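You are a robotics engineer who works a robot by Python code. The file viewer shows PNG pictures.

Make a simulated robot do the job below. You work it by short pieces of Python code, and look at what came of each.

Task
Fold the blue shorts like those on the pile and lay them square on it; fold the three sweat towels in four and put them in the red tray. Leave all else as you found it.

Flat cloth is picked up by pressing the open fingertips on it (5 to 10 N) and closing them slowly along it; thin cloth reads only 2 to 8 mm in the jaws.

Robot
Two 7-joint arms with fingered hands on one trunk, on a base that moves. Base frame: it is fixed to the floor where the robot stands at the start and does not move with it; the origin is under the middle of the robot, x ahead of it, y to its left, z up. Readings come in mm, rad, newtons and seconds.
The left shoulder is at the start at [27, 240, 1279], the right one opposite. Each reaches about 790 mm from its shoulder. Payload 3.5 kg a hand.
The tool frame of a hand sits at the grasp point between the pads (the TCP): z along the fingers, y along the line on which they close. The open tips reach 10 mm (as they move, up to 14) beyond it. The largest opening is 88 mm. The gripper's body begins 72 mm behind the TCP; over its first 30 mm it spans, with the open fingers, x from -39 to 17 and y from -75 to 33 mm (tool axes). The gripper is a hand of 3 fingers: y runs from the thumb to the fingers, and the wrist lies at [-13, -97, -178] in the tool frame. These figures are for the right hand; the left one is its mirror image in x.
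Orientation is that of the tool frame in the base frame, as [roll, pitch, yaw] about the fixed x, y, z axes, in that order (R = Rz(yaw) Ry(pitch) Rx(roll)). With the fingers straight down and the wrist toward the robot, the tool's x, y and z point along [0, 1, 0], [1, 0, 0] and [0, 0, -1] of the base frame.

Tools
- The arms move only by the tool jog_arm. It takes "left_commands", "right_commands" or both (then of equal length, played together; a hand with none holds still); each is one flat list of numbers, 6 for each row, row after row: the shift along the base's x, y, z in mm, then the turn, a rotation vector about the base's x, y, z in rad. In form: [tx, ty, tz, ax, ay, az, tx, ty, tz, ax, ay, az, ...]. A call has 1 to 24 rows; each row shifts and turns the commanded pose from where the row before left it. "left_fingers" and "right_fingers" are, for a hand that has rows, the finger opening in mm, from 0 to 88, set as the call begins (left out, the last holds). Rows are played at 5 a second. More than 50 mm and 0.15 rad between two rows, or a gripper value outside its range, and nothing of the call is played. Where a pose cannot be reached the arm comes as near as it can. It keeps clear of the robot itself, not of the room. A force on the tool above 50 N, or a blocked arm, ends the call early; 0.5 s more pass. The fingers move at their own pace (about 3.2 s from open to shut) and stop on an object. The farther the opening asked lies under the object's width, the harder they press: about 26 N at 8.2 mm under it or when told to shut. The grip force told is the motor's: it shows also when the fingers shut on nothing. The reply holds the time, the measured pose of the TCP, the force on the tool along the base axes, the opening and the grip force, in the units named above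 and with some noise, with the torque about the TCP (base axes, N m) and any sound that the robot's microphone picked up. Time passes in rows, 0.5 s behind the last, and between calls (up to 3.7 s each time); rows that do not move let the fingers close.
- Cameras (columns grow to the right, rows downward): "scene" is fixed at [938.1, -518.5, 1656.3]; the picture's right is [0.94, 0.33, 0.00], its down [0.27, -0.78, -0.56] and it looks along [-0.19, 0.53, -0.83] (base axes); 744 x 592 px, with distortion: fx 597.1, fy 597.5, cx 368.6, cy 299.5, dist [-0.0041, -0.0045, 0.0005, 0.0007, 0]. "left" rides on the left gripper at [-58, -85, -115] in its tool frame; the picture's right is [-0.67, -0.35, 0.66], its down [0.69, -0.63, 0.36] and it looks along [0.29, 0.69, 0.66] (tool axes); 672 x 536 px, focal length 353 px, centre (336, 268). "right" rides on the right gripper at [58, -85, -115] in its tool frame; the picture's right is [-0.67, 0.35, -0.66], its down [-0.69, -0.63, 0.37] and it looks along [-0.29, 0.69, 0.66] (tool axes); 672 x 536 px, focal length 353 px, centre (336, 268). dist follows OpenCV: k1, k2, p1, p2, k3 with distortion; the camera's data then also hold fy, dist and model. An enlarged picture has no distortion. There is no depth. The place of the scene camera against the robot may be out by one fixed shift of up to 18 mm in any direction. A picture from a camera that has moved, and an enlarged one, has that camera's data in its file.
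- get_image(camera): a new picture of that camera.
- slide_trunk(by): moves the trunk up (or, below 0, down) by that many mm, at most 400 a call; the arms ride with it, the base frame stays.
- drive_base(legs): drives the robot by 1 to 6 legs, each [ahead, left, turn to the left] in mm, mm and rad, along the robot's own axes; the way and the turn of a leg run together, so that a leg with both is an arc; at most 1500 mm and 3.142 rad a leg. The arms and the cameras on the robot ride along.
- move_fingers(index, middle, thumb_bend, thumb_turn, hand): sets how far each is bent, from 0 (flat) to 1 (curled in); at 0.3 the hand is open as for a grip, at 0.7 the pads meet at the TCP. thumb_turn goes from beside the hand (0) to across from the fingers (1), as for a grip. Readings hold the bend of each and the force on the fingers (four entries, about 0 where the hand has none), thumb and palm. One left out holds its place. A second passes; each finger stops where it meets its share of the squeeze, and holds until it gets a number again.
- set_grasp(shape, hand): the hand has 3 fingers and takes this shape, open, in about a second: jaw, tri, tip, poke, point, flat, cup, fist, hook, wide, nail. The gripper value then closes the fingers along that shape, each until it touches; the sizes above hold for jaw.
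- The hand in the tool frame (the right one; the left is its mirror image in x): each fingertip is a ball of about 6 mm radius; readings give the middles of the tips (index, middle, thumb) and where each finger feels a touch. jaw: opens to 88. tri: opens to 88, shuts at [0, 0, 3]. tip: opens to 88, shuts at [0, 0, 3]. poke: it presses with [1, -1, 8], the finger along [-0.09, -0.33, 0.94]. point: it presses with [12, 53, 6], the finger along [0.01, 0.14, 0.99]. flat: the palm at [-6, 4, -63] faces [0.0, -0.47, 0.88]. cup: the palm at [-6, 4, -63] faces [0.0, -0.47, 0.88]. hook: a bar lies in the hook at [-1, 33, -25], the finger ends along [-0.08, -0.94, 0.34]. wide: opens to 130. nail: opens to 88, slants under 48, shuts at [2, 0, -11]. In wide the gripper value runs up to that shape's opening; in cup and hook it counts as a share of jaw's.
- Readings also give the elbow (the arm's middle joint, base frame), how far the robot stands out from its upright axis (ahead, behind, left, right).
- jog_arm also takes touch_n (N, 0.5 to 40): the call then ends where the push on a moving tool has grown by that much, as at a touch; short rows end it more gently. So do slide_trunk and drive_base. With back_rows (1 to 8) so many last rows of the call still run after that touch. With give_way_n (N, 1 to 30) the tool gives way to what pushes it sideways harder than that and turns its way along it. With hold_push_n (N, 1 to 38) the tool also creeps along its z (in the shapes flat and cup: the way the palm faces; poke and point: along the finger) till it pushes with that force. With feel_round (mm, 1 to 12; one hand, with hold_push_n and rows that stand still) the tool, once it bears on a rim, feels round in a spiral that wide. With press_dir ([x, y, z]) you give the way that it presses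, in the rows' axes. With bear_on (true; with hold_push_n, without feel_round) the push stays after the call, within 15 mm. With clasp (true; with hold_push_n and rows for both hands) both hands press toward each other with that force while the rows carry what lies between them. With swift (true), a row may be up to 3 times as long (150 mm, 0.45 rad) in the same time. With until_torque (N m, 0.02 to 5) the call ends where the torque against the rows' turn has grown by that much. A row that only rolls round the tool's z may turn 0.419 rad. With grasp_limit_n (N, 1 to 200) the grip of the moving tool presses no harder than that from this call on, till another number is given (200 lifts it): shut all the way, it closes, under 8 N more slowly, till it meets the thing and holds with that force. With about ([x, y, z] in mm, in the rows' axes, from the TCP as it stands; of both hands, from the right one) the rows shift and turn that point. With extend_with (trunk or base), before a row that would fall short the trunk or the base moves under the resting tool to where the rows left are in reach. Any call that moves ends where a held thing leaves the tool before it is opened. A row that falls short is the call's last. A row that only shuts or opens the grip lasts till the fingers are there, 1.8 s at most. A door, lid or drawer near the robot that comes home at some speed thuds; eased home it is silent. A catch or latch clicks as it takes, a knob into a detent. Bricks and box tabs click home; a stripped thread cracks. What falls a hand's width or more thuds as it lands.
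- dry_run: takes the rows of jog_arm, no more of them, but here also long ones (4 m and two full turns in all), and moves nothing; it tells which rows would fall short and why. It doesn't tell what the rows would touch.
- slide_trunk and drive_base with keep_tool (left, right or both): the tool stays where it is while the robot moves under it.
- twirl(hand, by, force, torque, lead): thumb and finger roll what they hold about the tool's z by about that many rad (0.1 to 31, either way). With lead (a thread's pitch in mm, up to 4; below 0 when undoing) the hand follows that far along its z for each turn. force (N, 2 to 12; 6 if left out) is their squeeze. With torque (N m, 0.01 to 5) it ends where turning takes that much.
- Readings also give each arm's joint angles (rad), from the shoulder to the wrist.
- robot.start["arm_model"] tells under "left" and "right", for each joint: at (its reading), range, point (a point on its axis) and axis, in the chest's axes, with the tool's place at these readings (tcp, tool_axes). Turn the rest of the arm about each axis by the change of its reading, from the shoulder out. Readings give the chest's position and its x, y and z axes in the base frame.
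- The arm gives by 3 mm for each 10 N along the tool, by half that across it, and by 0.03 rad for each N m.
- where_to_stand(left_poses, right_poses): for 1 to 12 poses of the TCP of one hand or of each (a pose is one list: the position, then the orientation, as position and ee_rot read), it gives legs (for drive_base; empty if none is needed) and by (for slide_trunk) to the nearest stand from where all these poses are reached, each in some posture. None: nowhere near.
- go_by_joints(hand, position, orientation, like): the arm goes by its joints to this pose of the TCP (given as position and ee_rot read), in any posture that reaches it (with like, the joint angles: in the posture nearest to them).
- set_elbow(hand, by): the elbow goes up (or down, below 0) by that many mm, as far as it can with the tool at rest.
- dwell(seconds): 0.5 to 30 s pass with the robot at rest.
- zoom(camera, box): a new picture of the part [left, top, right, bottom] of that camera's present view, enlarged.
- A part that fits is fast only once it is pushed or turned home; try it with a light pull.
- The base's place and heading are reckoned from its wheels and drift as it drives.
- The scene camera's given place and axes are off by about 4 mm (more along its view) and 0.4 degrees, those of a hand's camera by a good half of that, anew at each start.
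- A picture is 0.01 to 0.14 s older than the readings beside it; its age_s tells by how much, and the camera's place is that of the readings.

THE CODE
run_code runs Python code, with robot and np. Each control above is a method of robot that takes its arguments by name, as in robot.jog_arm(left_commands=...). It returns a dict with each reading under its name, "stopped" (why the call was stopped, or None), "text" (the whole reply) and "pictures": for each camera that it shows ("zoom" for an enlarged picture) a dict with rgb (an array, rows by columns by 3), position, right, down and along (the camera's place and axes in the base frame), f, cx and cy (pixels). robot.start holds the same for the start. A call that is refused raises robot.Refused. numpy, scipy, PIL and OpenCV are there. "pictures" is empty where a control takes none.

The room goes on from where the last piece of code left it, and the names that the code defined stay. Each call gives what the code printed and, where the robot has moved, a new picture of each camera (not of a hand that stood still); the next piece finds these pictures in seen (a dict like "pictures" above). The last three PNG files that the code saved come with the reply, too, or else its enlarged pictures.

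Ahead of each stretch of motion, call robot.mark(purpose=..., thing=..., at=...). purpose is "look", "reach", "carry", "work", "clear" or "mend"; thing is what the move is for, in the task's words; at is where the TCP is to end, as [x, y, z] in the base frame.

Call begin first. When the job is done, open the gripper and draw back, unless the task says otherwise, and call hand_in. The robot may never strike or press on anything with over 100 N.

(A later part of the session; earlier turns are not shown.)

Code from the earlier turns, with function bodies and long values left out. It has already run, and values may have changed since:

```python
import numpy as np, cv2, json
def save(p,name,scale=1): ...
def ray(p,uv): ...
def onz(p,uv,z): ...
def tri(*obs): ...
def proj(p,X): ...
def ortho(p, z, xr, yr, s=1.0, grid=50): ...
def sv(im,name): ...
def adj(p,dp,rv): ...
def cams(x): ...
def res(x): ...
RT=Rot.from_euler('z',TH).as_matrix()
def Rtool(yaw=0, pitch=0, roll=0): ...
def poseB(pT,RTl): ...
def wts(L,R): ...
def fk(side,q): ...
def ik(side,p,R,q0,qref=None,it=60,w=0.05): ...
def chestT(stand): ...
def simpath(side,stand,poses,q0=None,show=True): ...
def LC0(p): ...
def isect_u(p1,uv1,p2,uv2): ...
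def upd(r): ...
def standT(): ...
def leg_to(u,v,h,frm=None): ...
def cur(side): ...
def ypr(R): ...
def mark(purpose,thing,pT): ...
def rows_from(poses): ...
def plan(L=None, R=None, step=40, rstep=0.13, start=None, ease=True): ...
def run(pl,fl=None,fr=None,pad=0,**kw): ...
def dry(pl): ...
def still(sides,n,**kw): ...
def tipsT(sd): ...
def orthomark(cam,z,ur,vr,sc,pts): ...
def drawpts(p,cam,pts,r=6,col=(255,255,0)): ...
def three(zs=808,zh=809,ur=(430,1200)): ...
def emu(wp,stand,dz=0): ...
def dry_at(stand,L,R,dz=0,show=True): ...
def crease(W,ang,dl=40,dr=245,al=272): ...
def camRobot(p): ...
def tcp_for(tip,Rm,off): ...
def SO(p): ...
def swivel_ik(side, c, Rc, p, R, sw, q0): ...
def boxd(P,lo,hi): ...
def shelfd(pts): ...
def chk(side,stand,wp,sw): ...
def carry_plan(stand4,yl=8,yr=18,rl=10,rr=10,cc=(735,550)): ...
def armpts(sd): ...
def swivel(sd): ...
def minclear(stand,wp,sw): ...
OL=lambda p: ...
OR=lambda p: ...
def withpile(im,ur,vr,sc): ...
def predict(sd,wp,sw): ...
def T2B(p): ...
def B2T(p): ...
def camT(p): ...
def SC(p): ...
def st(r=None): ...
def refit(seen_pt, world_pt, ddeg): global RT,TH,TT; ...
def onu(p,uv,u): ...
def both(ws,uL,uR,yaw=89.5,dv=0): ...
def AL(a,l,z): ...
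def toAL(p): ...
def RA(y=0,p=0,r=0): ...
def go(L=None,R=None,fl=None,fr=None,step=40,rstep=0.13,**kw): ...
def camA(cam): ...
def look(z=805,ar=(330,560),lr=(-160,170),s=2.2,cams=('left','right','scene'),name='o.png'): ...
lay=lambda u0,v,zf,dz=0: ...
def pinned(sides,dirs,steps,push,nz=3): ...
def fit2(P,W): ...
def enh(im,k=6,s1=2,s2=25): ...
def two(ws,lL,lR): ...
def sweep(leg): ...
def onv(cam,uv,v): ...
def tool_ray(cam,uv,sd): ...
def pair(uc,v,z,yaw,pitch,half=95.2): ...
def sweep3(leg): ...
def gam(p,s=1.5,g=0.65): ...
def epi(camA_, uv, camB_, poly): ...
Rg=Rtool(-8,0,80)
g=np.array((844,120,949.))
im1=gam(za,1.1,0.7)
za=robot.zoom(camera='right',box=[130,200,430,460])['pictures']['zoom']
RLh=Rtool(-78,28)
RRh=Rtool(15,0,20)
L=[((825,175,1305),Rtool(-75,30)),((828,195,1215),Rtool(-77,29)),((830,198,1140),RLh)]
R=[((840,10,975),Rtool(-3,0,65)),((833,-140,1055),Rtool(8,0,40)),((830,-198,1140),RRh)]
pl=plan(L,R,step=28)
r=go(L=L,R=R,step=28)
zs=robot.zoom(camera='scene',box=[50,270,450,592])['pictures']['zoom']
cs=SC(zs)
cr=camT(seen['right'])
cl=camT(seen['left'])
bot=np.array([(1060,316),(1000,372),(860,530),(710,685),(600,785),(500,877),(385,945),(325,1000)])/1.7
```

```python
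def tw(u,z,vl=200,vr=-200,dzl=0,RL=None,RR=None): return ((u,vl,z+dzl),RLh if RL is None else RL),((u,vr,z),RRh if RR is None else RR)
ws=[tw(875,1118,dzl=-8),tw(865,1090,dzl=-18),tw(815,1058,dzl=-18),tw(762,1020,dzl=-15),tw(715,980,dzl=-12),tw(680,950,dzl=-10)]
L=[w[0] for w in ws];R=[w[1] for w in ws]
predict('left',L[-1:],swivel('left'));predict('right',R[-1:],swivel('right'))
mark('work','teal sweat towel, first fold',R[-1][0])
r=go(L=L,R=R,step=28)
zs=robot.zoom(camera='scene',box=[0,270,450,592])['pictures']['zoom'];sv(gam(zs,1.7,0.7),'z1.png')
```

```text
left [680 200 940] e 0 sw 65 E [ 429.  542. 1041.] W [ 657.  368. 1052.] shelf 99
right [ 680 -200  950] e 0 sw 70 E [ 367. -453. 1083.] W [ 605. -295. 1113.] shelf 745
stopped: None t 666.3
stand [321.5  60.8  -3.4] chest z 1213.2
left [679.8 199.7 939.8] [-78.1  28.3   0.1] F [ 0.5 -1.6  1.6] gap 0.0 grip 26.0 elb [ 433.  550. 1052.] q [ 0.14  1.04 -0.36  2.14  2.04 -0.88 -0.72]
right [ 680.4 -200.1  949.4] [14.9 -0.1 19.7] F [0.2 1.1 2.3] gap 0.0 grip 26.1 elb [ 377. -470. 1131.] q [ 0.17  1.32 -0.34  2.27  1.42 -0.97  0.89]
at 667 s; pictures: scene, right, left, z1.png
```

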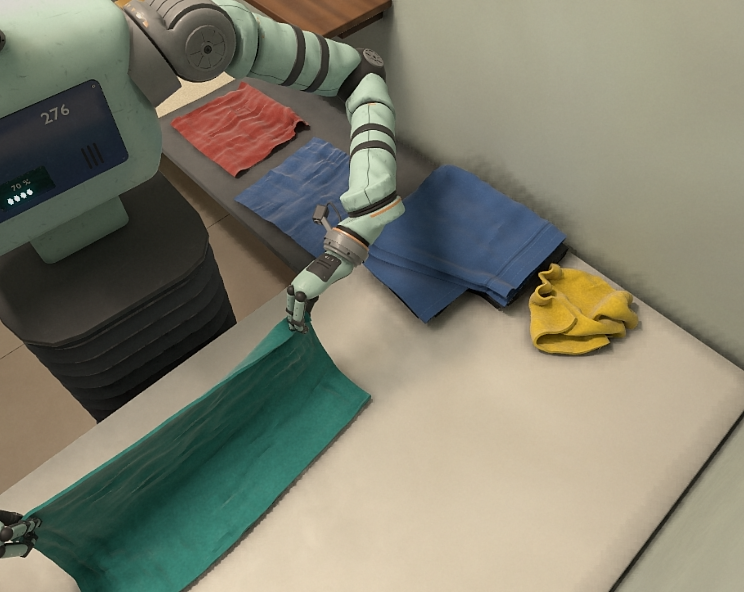

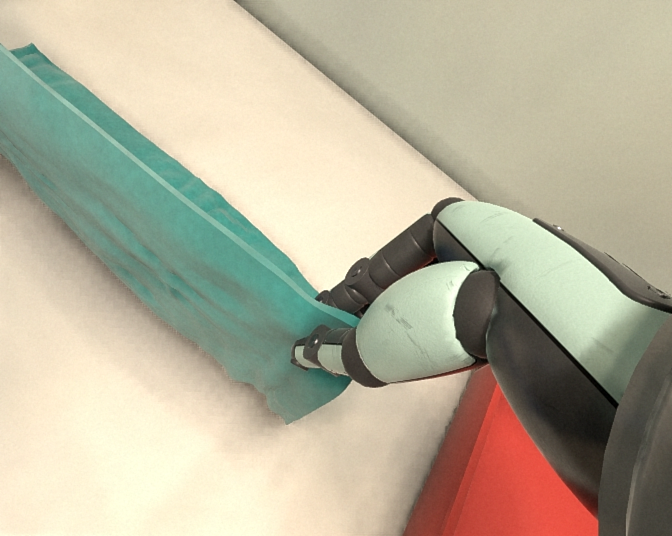

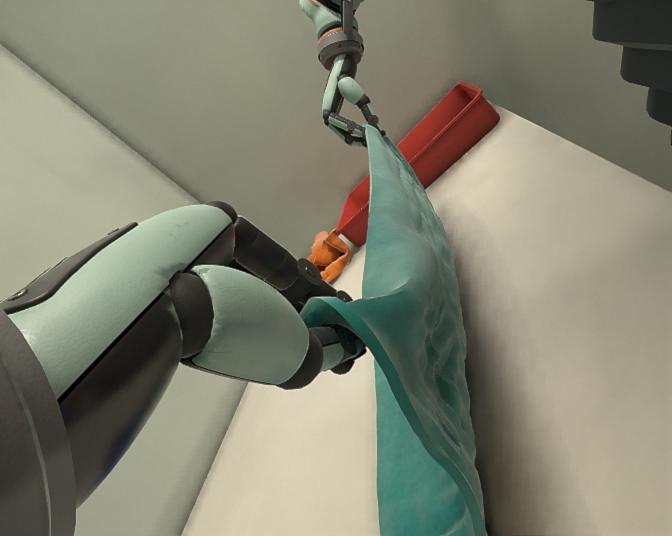

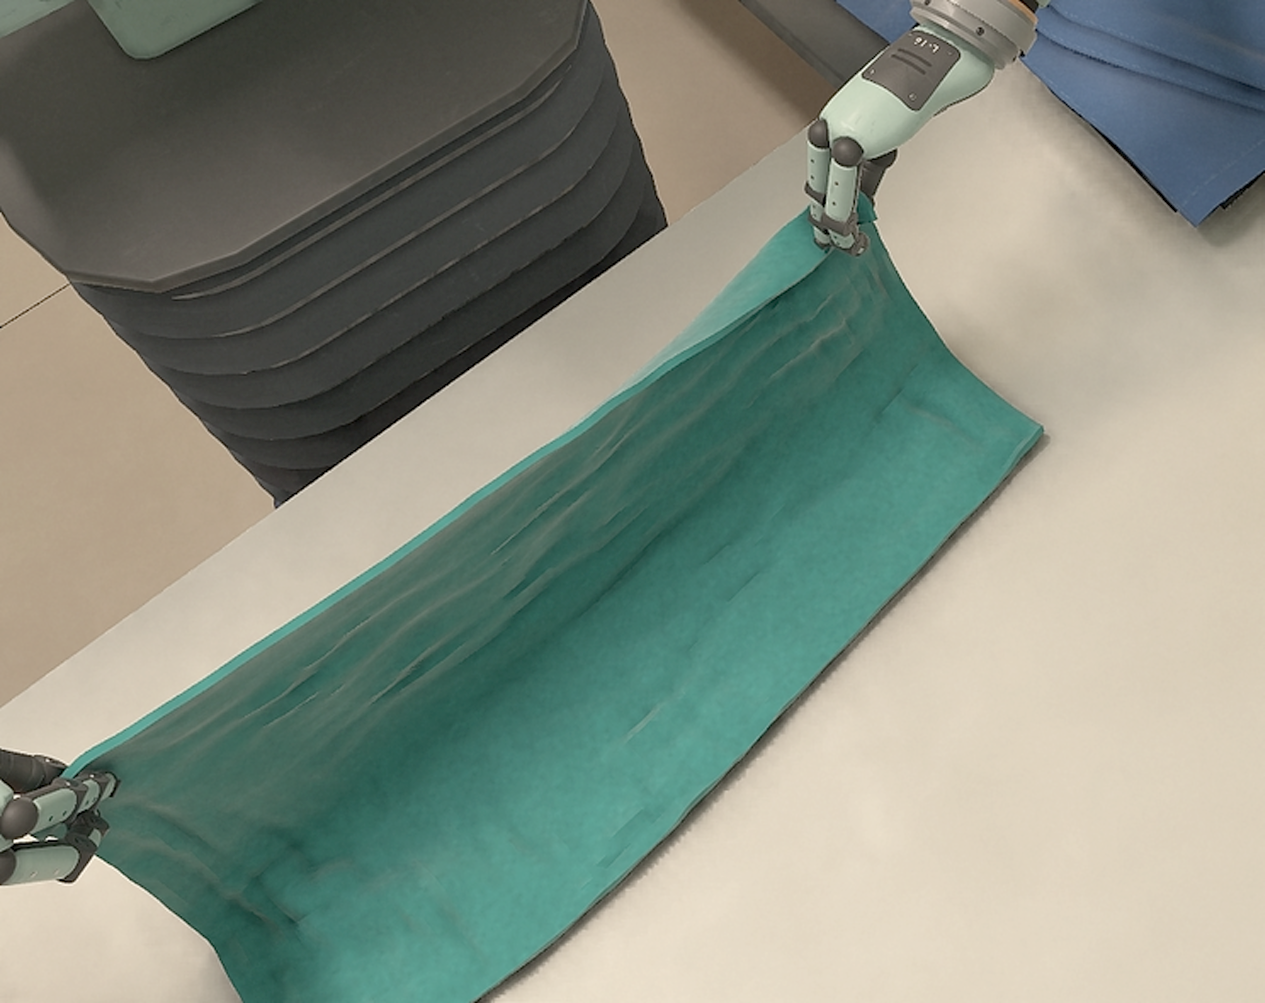

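```python
cs=SC(zs)
for uv in[(1043,430),(940,548),(820,675),(680,818),(560,935),(478,1000),(243,1000),(215,945),(960,365),(990,392)]:print(uv,onz(cs,(uv[0]/1.7,uv[1]/1.7),806).round())
sv(ortho(cs,806,(600,900),(-280,300),2),'o.png')
print(tri((camT(seen['left']),(305,322)),(cs,(876/1.7,218/1.7))))
```

```text
(1043, 430) [783. 246. 806.]
(940, 548) [795. 158. 806.]
(820, 675) [803.  67. 806.]
(680, 818) [811. -27. 806.]
(560, 935) [ 814. -100.  806.]
(478, 1000) [ 811. -144.  806.]
(243, 1000) [ 736. -223.  806.]
(215, 945) [ 705. -221.  806.]
(960, 365) [720. 240. 806.]
(990, 392) [745. 241. 806.]
(array([687.7, 211.1, 959.9]), [6.6, 6.6])
at 667 s; pictures: o.png
```

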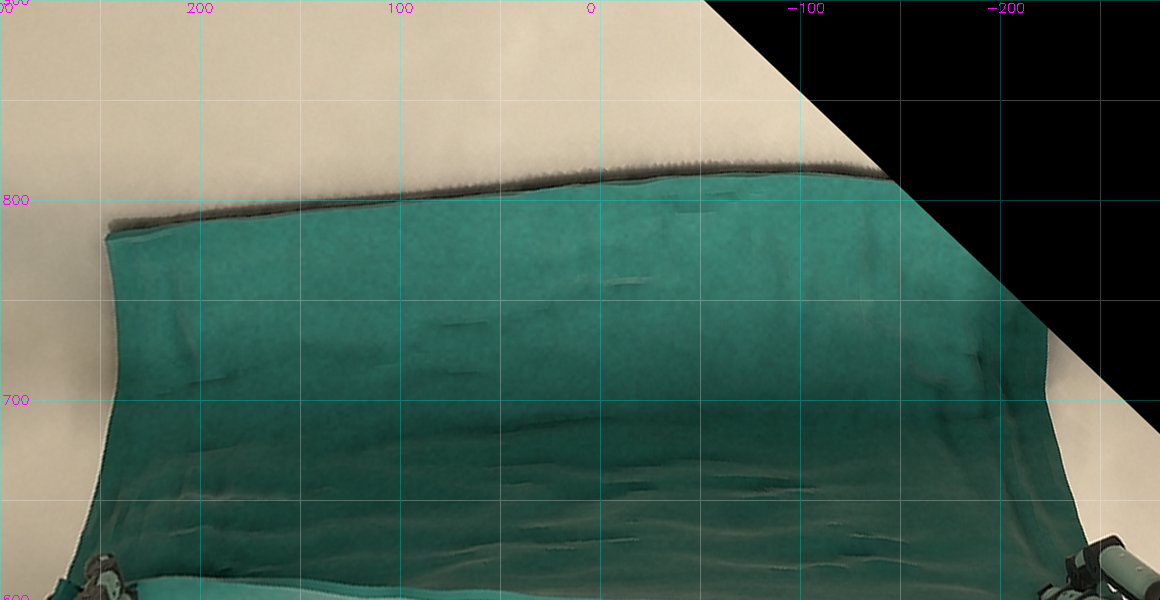

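```python
L=[((712,201,918),Rtool(-80,29)),((745,202,880),Rtool(-83,30)),((767,203,843),Rtool(-86,30)),((776,203,823),Rtool(-87,30))]
R=[((722,-201,928),Rtool(12,-10,16)),((760,-202,888),Rtool(8,-24,12)),((784,-203,848),Rtool(4,-33,8)),((793,-203,825),Rtool(3,-36,6))]
predict('left',L[-1:],swivel('left'));predict('right',R[-1:],swivel('right'))
mark('work','teal sweat towel, first fold',R[-1][0])
r=go(L=L,R=R,step=22,rstep=0.1)
zs=robot.zoom(camera='scene',box=[60,330,420,592])['pictures']['zoom'];sv(gam(zs,1.7,0.7),'z1.png')
```

```text
left [776 203 823] e 0 sw 70 E [ 529.  479. 1024.] W [780. 376. 929.] shelf 200
right [ 793 -203  825] e 0 sw 83 E [ 573. -357. 1102.] W [ 819. -233. 1024.] shelf 745
stopped: None t 668.9
stand [321.5  60.8  -3.4] chest z 1213.2
left [776.  203.1 822.5] [-86.8  30.1  -0.1] F [ 0.1 -1.5  0.6] gap 0.0 grip 25.5 elb [511. 462. 995.] q [ 0.42  0.69 -0.48  1.34  2.34 -1.3  -1.19]
right [ 792.  -202.1  826.2] [  3.3 -36.3   6.1] F [-0.1  1.5  0.2] gap 0.0 grip 26.3 elb [ 563. -354. 1081.] q [ 0.88  0.79 -0.91  1.32  1.68 -1.64  1.03]
at 669 s; pictures: scene, right, left, z1.png
```

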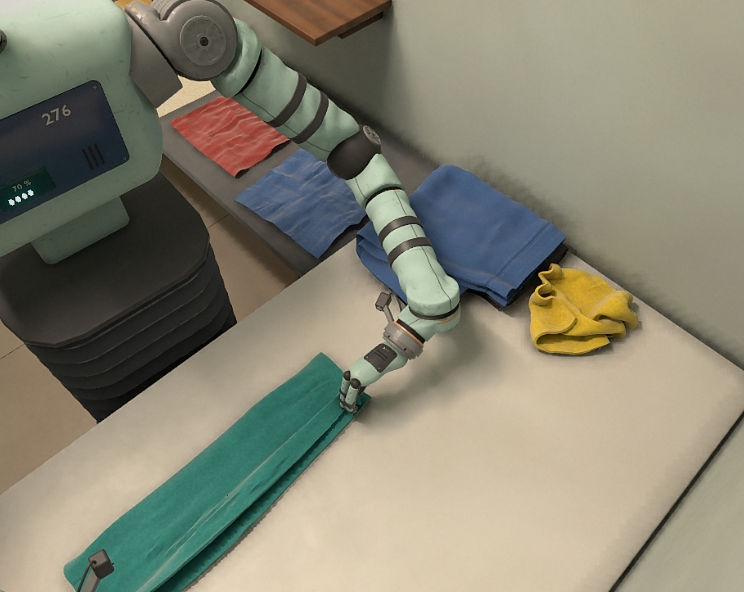

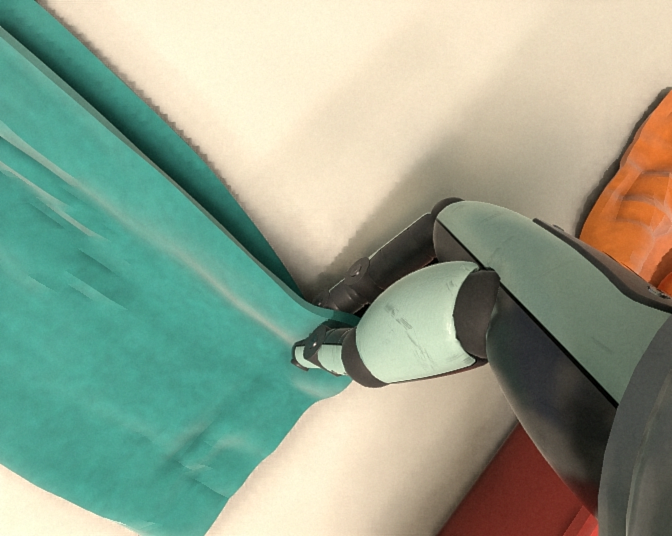

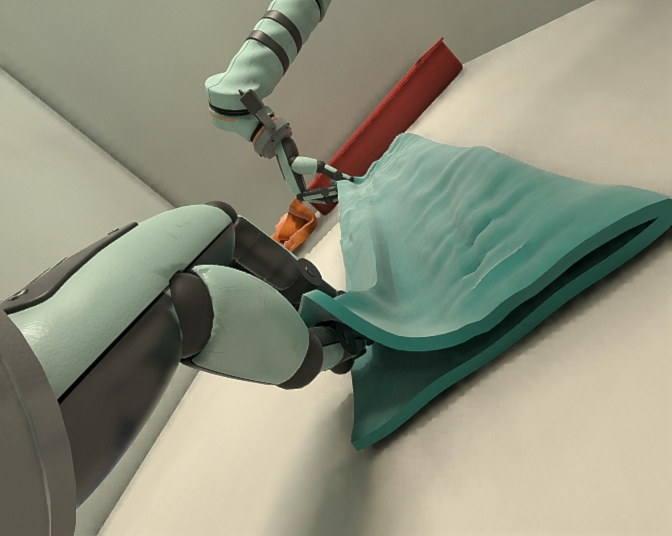

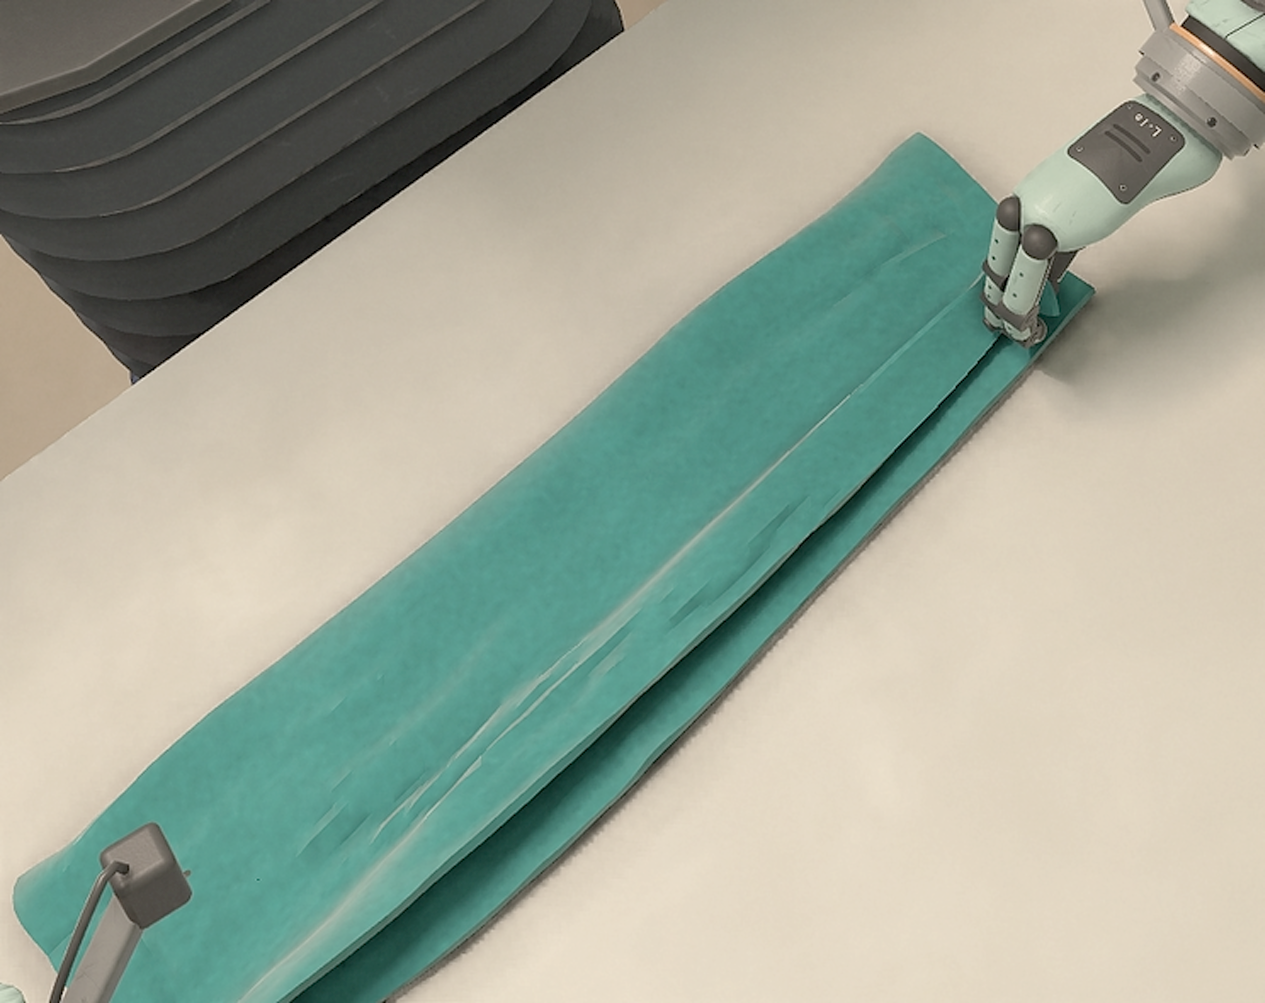

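```python
cs=SC(zs);cr=camT(seen['right']);cl=camT(seen['left'])
print('low',[onz(cs,(x/1.7,y/1.7),807).round().tolist() for x,y in[(1095,289),(900,492),(700,705),(520,893),(385,1000)]])
top=np.array([(1003,337),(900,447),(760,577),(600,715),(440,870),(295,998)])/1.7
for uv in[(10,45),(100,125),(200,212),(280,285)]:
    X,e=epi(cr,uv,cs,top);print('top',X.round(),round(e,1))
print('top@826',[onz(cs,uv,826).round().tolist() for uv in top])
print('low right',[onz(cr,uv,807).round().tolist() for uv in[(40,0),(130,82),(220,180),(295,280)]])
print('left cam low corner',onz(cl,(357,445),805).round())
print('short edge right',[onz(cr,uv,812).round().tolist() for uv in[(310,403),(260,465),(205,535)]])
```

```text
low [[785.0, 246.0, 807.0], [796.0, 121.0, 807.0], [807.0, 6.0, 807.0], [815.0, -87.0, 807.0], [811.0, -144.0, 807.0]]
top [793. -55. 832.] 0.4
top [794. -88. 827.] 0.3
top [ 795. -133.  828.] 0.7
top [ 795. -175.  830.] 19.1
top@826 [[780.0, 195.0, 826.0], [787.0, 130.0, 826.0], [790.0, 53.0, 826.0], [789.0, -26.0, 826.0], [794.0, -103.0, 826.0], [794.0, -165.0, 826.0]]
low right [[814.0, -31.0, 807.0], [815.0, -73.0, 807.0], [812.0, -126.0, 807.0], [802.0, -181.0, 807.0]]
left cam low corner [790. 239. 805.]
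short edge right [[765.0, -225.0, 812.0], [730.0, -226.0, 812.0], [694.0, -228.0, 812.0]]
at 669 s; pictures: none, as the robot has not moved
```

```python
RL=Rtool(-87,30);RR=Rtool(3,-36,6)
mark('work','teal sweat towel, first fold',(789,-203,824))
r=go(L=[((781,203,820),RL)],R=[((789,-202,824),RR)])
def rowsT(dl):
    a=np.array(dl,float).reshape(-1,6);a[:,:3]=a[:,:3]@RT.T;a[:,3:]=a[:,3:]@RT.T;return a.ravel().tolist()
mark('clear','teal sweat towel',(805,-203,835))
r=robot.jog_arm(left_commands=rowsT([[0,0,0,0,0,0]]*2+[[0,2,2.5,0,0,0]]*3+[[0,10,0,0,0,0]]*4),right_commands=rowsT([[0,0,0,0,0,0]]*2+[[2,0,2,0,0,0]]*3+[[4,0,1,0,0,0]]*4),left_fingers=30,right_fingers=30);st(r)
L=[((778,262,870),Rtool(-70,22)),((740,290,930),Rtool(-30,10)),((700,290,960),Rtool(0,5))]
R=[((812,-200,870),Rtool(8,-26,4)),((780,-110,915),Rtool(50,-8)),((735,5,885),Rtool(90,0))]
mark('reach','teal sweat towel, middle of the strip',R[-1][0])
r=go(L=L,R=R,fr=56,step=35)
zs=robot.zoom(camera='scene',box=[40,320,420,592])['pictures']['zoom'];sv(gam(zs,1.7,0.7),'z1.png')
sv(ortho(SC(zs),812,(600,900),(-280,300),2),'o.png')
```

```text
stopped: None t 669.6
stand [321.5  60.8  -3.4] chest z 1213.2
left [780.5 202.8 820.2] [-86.8  30.1  -0.1] F [-0.1 -2.6  1.3] gap 0.0 grip 25.6 elb [514. 459. 995.] q [ 0.44  0.68 -0.48  1.32  2.35 -1.31 -1.2 ]
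right [ 789.5 -202.2  823.1] [  2.6 -35.9   5.6] F [ 1.2  2.2 -0.3] gap 0.0 grip 25.8 elb [ 559. -356. 1079.] q [ 0.87  0.79 -0.91  1.33  1.67 -1.63  1.04]
stopped: None t 672.6
stand [321.5  60.8  -3.4] chest z 1213.2
left [780.9 249.7 827.4] [-86.8  30.   -0.1] F [ 0.3 -0.4  0.3] gap 18.0 grip 0.1 elb [ 508.  477. 1006.] q [ 0.42  0.74 -0.43  1.28  2.45 -1.42 -1.21]
right [ 811.8 -202.1  832.9] [  2.8 -35.7   6.1] F [0.  1.3 0.9] gap 30.4 grip 0.0 elb [ 574. -343. 1085.] q [ 0.92  0.75 -0.9   1.23  1.69 -1.65  0.99]
NOT RUN: left hand would fall short: row 15 (row 15: joint 4 at its end (1 is at the shoulder); short by 3.0 mm and 0.035 rad; another posture of the arm reaches the last pose; with extend_with the robot looks for a place from which the rows are in reach)
left fingertips at the last pose, as now bent (base frame): [[761.0, -91.0, 959.0], [768.0, -77.0, 959.0], [732.0, -70.0, 957.0]]
right fingertips at the last pose, as now bent (base frame): [[654.0, -328.0, 881.0], [667.0, -334.0, 882.0], [639.0, -368.0, 883.0]]
at 673 s; pictures: scene, right, left, z1.png, o.png
```

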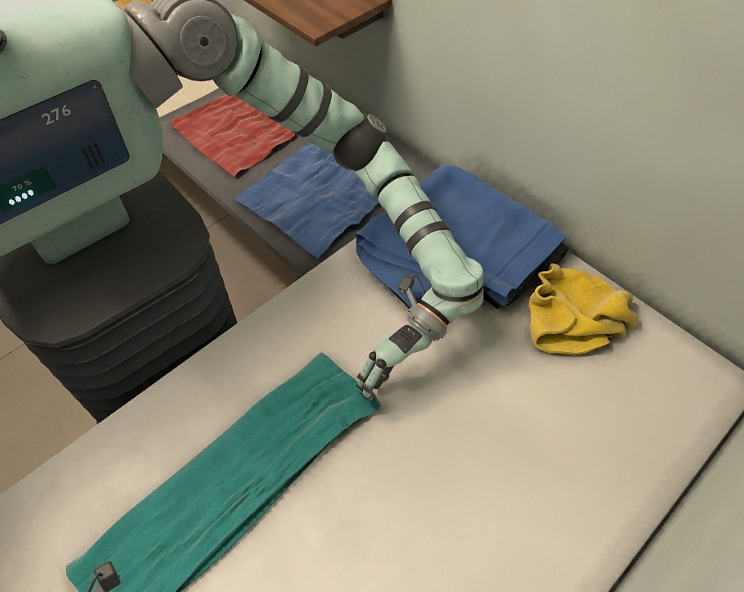

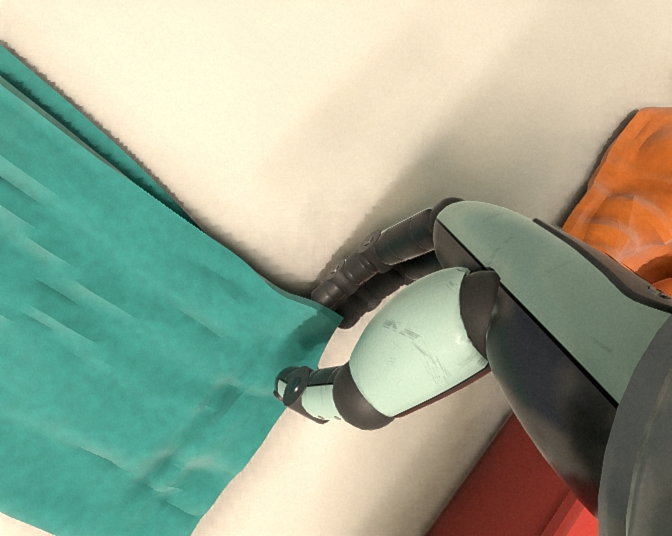

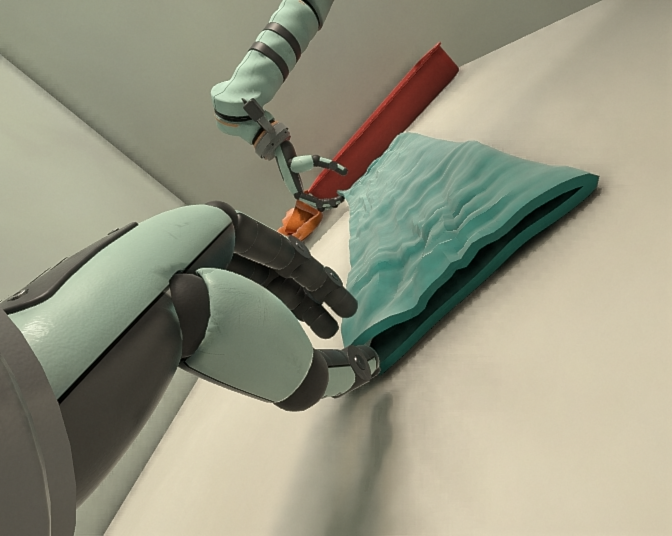

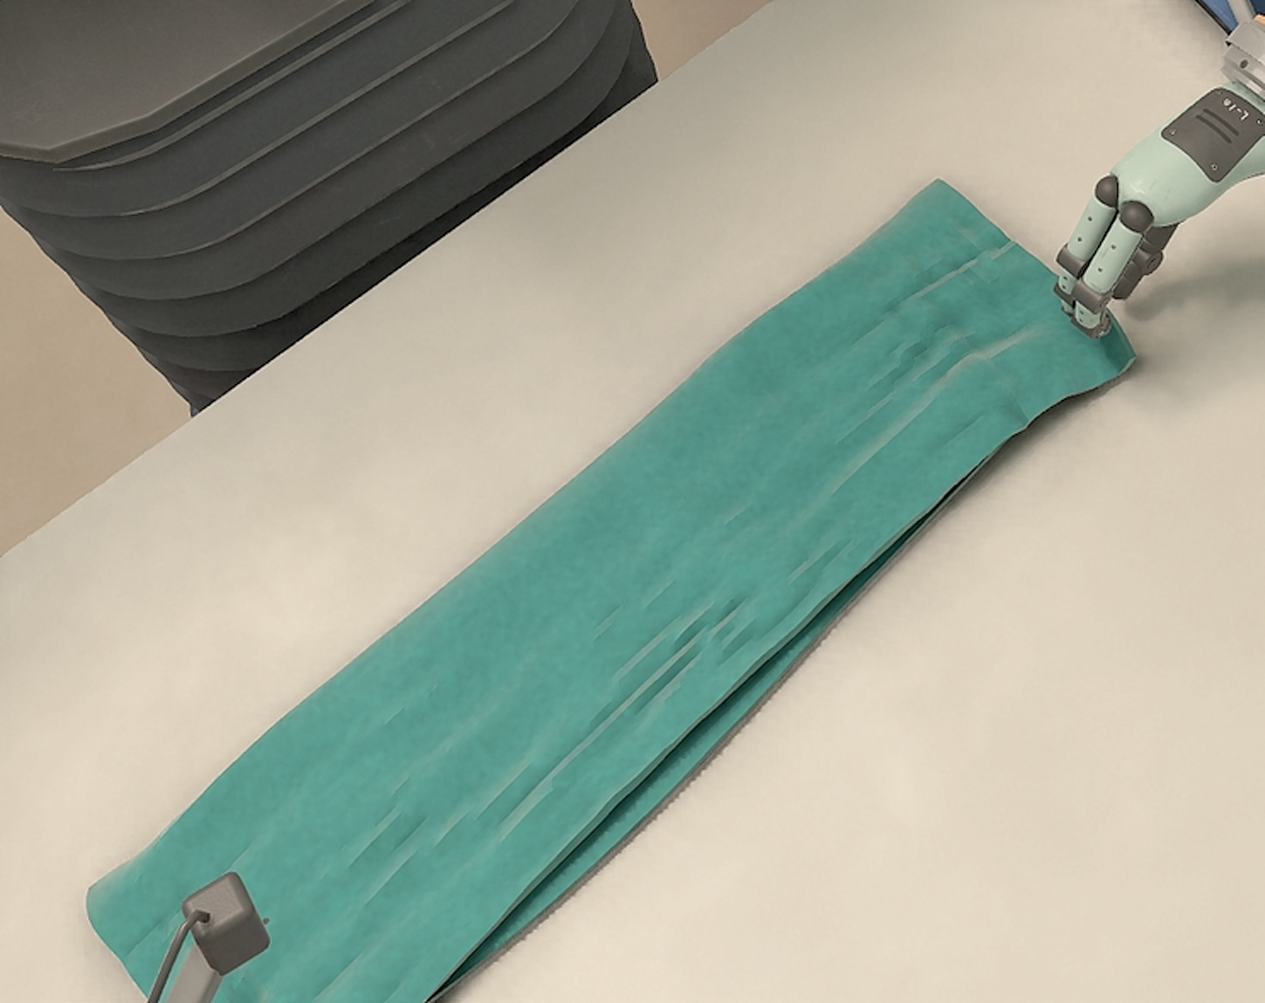

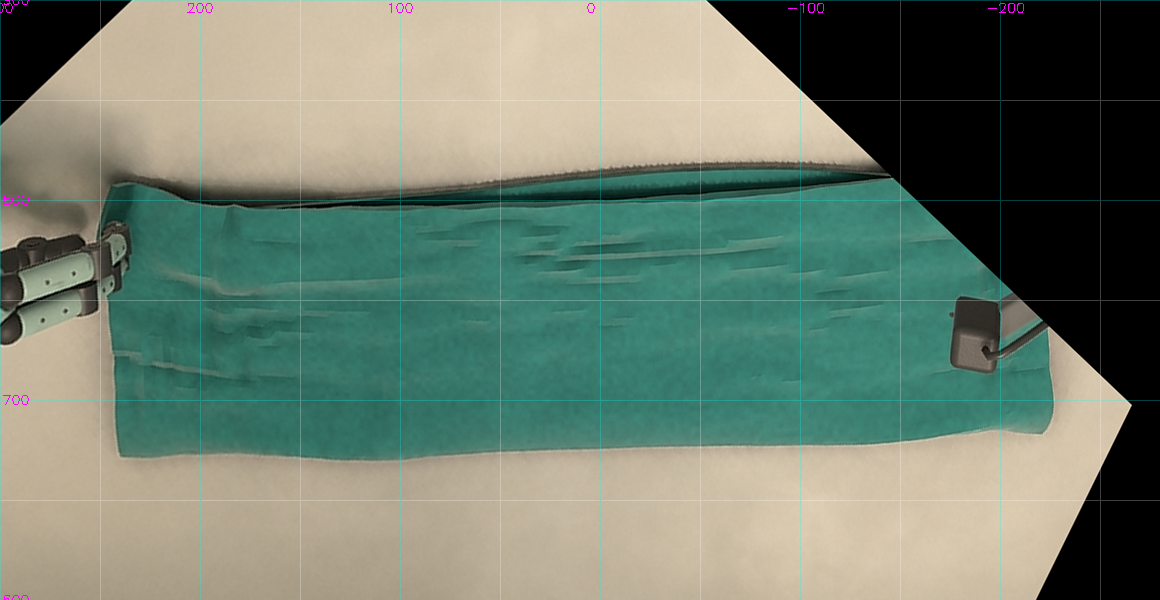

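```python
L=[((782,262,870),Rtool(-72,24)),((785,285,930),Rtool(-35,14)),((790,300,965),Rtool(0,10))]
R=[((815,-200,875),Rtool(8,-26,4)),((785,-110,915),Rtool(50,-8)),((742,5,865),Rtool(91,0))]
mark('reach','teal sweat towel, middle of the strip',R[-1][0])
r=go(L=L,R=R,fr=56,fl=45,step=35)
zs=robot.zoom(camera='scene',box=[40,320,420,592])['pictures']['zoom']
sv(ortho(SC(zs),812,(600,900),(-280,300),2),'o.png')
```

```text
stopped: None t 677.0
stand [321.5  60.8  -3.4] chest z 1213.3
left [789.7 299.7 965.2] [-0.3  9.7 -0. ] F [ 0.6 -1.3 -0.8] gap 44.1 grip 0.0 elb [ 487.  526. 1046.] q [ 0.35  0.96 -0.36  2.28  0.94 -1.68  1.43]
right [742.4   4.1 865.9] [91.2 -0.2 -0.1] F [-0.   0.8  0.6] gap 54.8 grip 0.1 elb [ 562. -305. 1035.] q [ 0.8   0.57 -0.86  1.65  1.73 -1.39 -0.34]
at 677 s; pictures: scene, right, left, o.png
```

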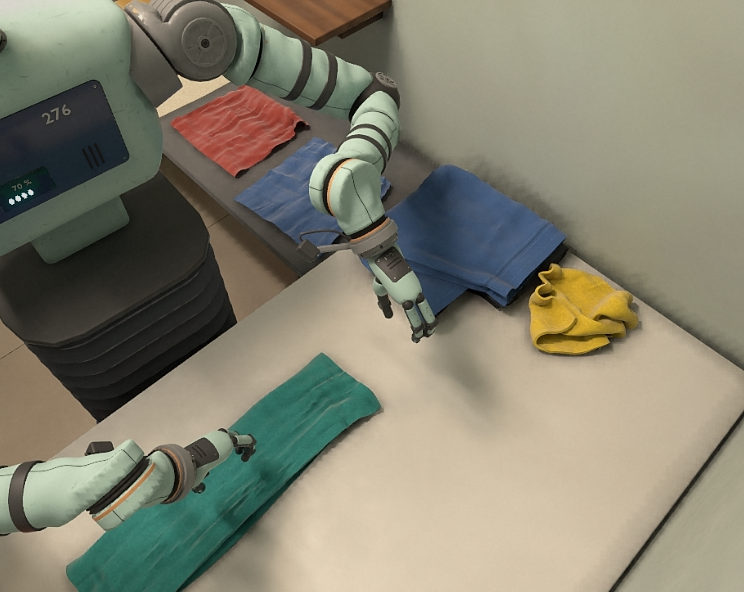

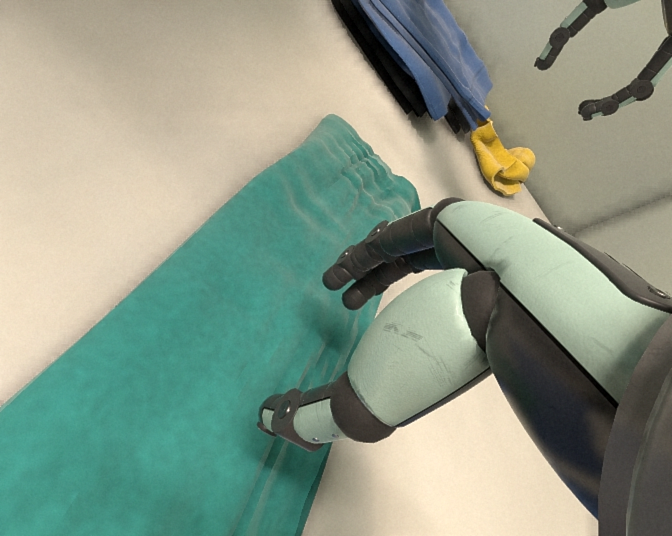

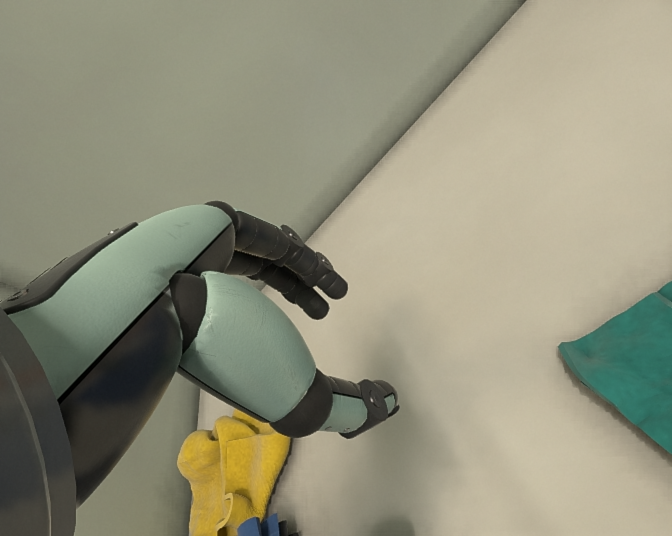

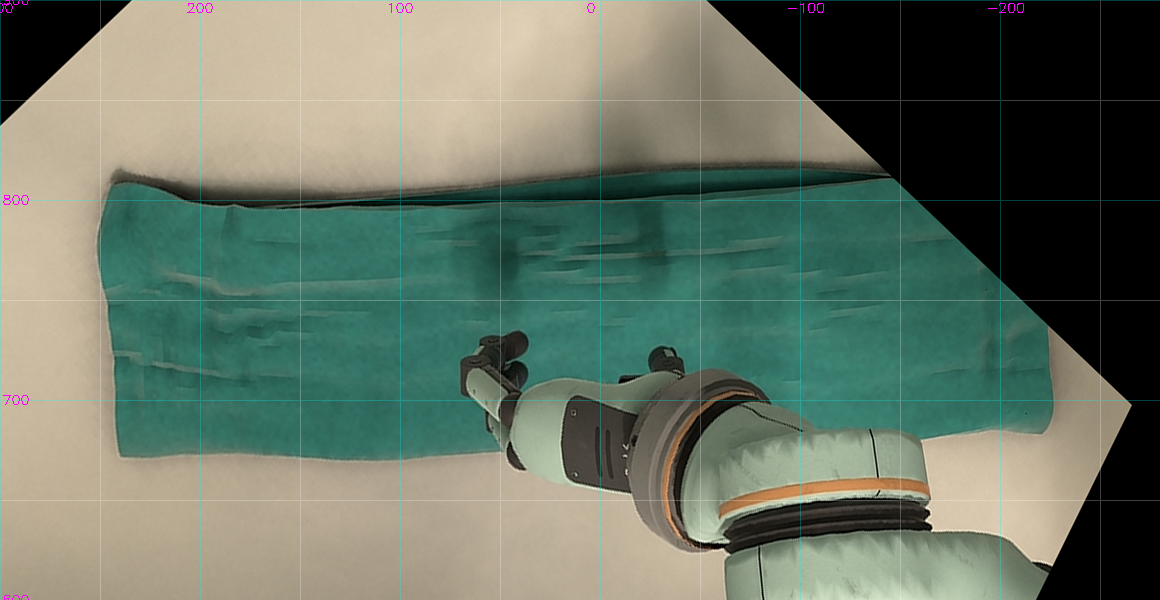

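```python
cs=SC(zs)
pred=[onz(cs,proj(cs,t),812).round(1).tolist() for t in tipsT('right')];print(pred)
off=np.mean([np.array(pred[0][:2])-(713,43),np.array(pred[1][:2])-(728,43),np.array(pred[2][:2])-(720,-32)],0);print(off)
g=np.array((740+off[0],7+off[1],821.));Rm=Rtool(91.5,0)
mark('reach','teal sweat towel, middle of the strip',g)
r=go(R=[(g,Rm)],step=20)
r=still(['right'],5,hold_push_n=8);st(r)
mark('work','teal sweat towel, second fold',g)
r=still(['right'],13,hold_push_n=8,right_fingers=0);st(r)
zs=robot.zoom(camera='scene',box=[40,320,420,592])['pictures']['zoom'];sv(gam(zs,1.7,0.7),'z1.png')
sv(ortho(SC(zs),812,(600,900),(-280,300),2),'o.png')
```

```text
[[715.1, 43.0, 812.0], [730.2, 43.4, 812.0], [721.7, -29.4, 812.0]]
[2. 1.]
stopped: None t 678.2
stand [321.5  60.8  -3.4] chest z 1212.5
left [789.7 299.7 965.2] [-0.3  9.7 -0. ] F [ 0.4 -0.4 -1.5] gap 44.1 grip 0.1 elb [ 488.  527. 1046.] q [ 0.35  0.96 -0.36  2.28  0.94 -1.69  1.43]
right [742.1   7.4 820.4] [91.2 -0.2 -0. ] F [-0.9  1.2  0.5] gap 54.8 grip 0.0 elb [ 550. -291. 1012.] q [ 0.74  0.51 -0.85  1.54  1.66 -1.34 -0.46]
stopped: None t 679.7
stand [321.5  60.8  -3.4] chest z 1212.5
left [789.3 299.7 965.3] [-0.3  9.8 -0. ] F [ 0.3 -0.4 -1.5] gap 44.1 grip 0.0 elb [ 488.  527. 1046.] q [ 0.36  0.96 -0.36  2.28  0.94 -1.68  1.43]
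right [742.1   7.9 815.6] [91.2  0.3  0.2] F [-1.3  0.9  6.1] gap 54.2 grip 0.1 elb [ 549. -288. 1010.] q [ 0.73  0.5  -0.85  1.52  1.66 -1.33 -0.48]
stopped: None t 685.2
stand [321.5  60.8  -3.4] chest z 1212.5
left [789.5 300.  965.3] [-0.3  9.8 -0.1] F [ 0.6  0.8 -1.5] gap 44.1 grip 0.1 elb [ 488.  527. 1046.] q [ 0.36  0.96 -0.36  2.28  0.94 -1.68  1.43]
right [741.8   8.6 817.7] [91.1  0.2  0.3] F [-0.1  2.1  8.9] gap 0.0 grip 25.8 elb [ 549. -289. 1010.] q [ 0.74  0.5  -0.85  1.52  1.66 -1.34 -0.47]
at 685 s; pictures: scene, right, z1.png, o.png
```

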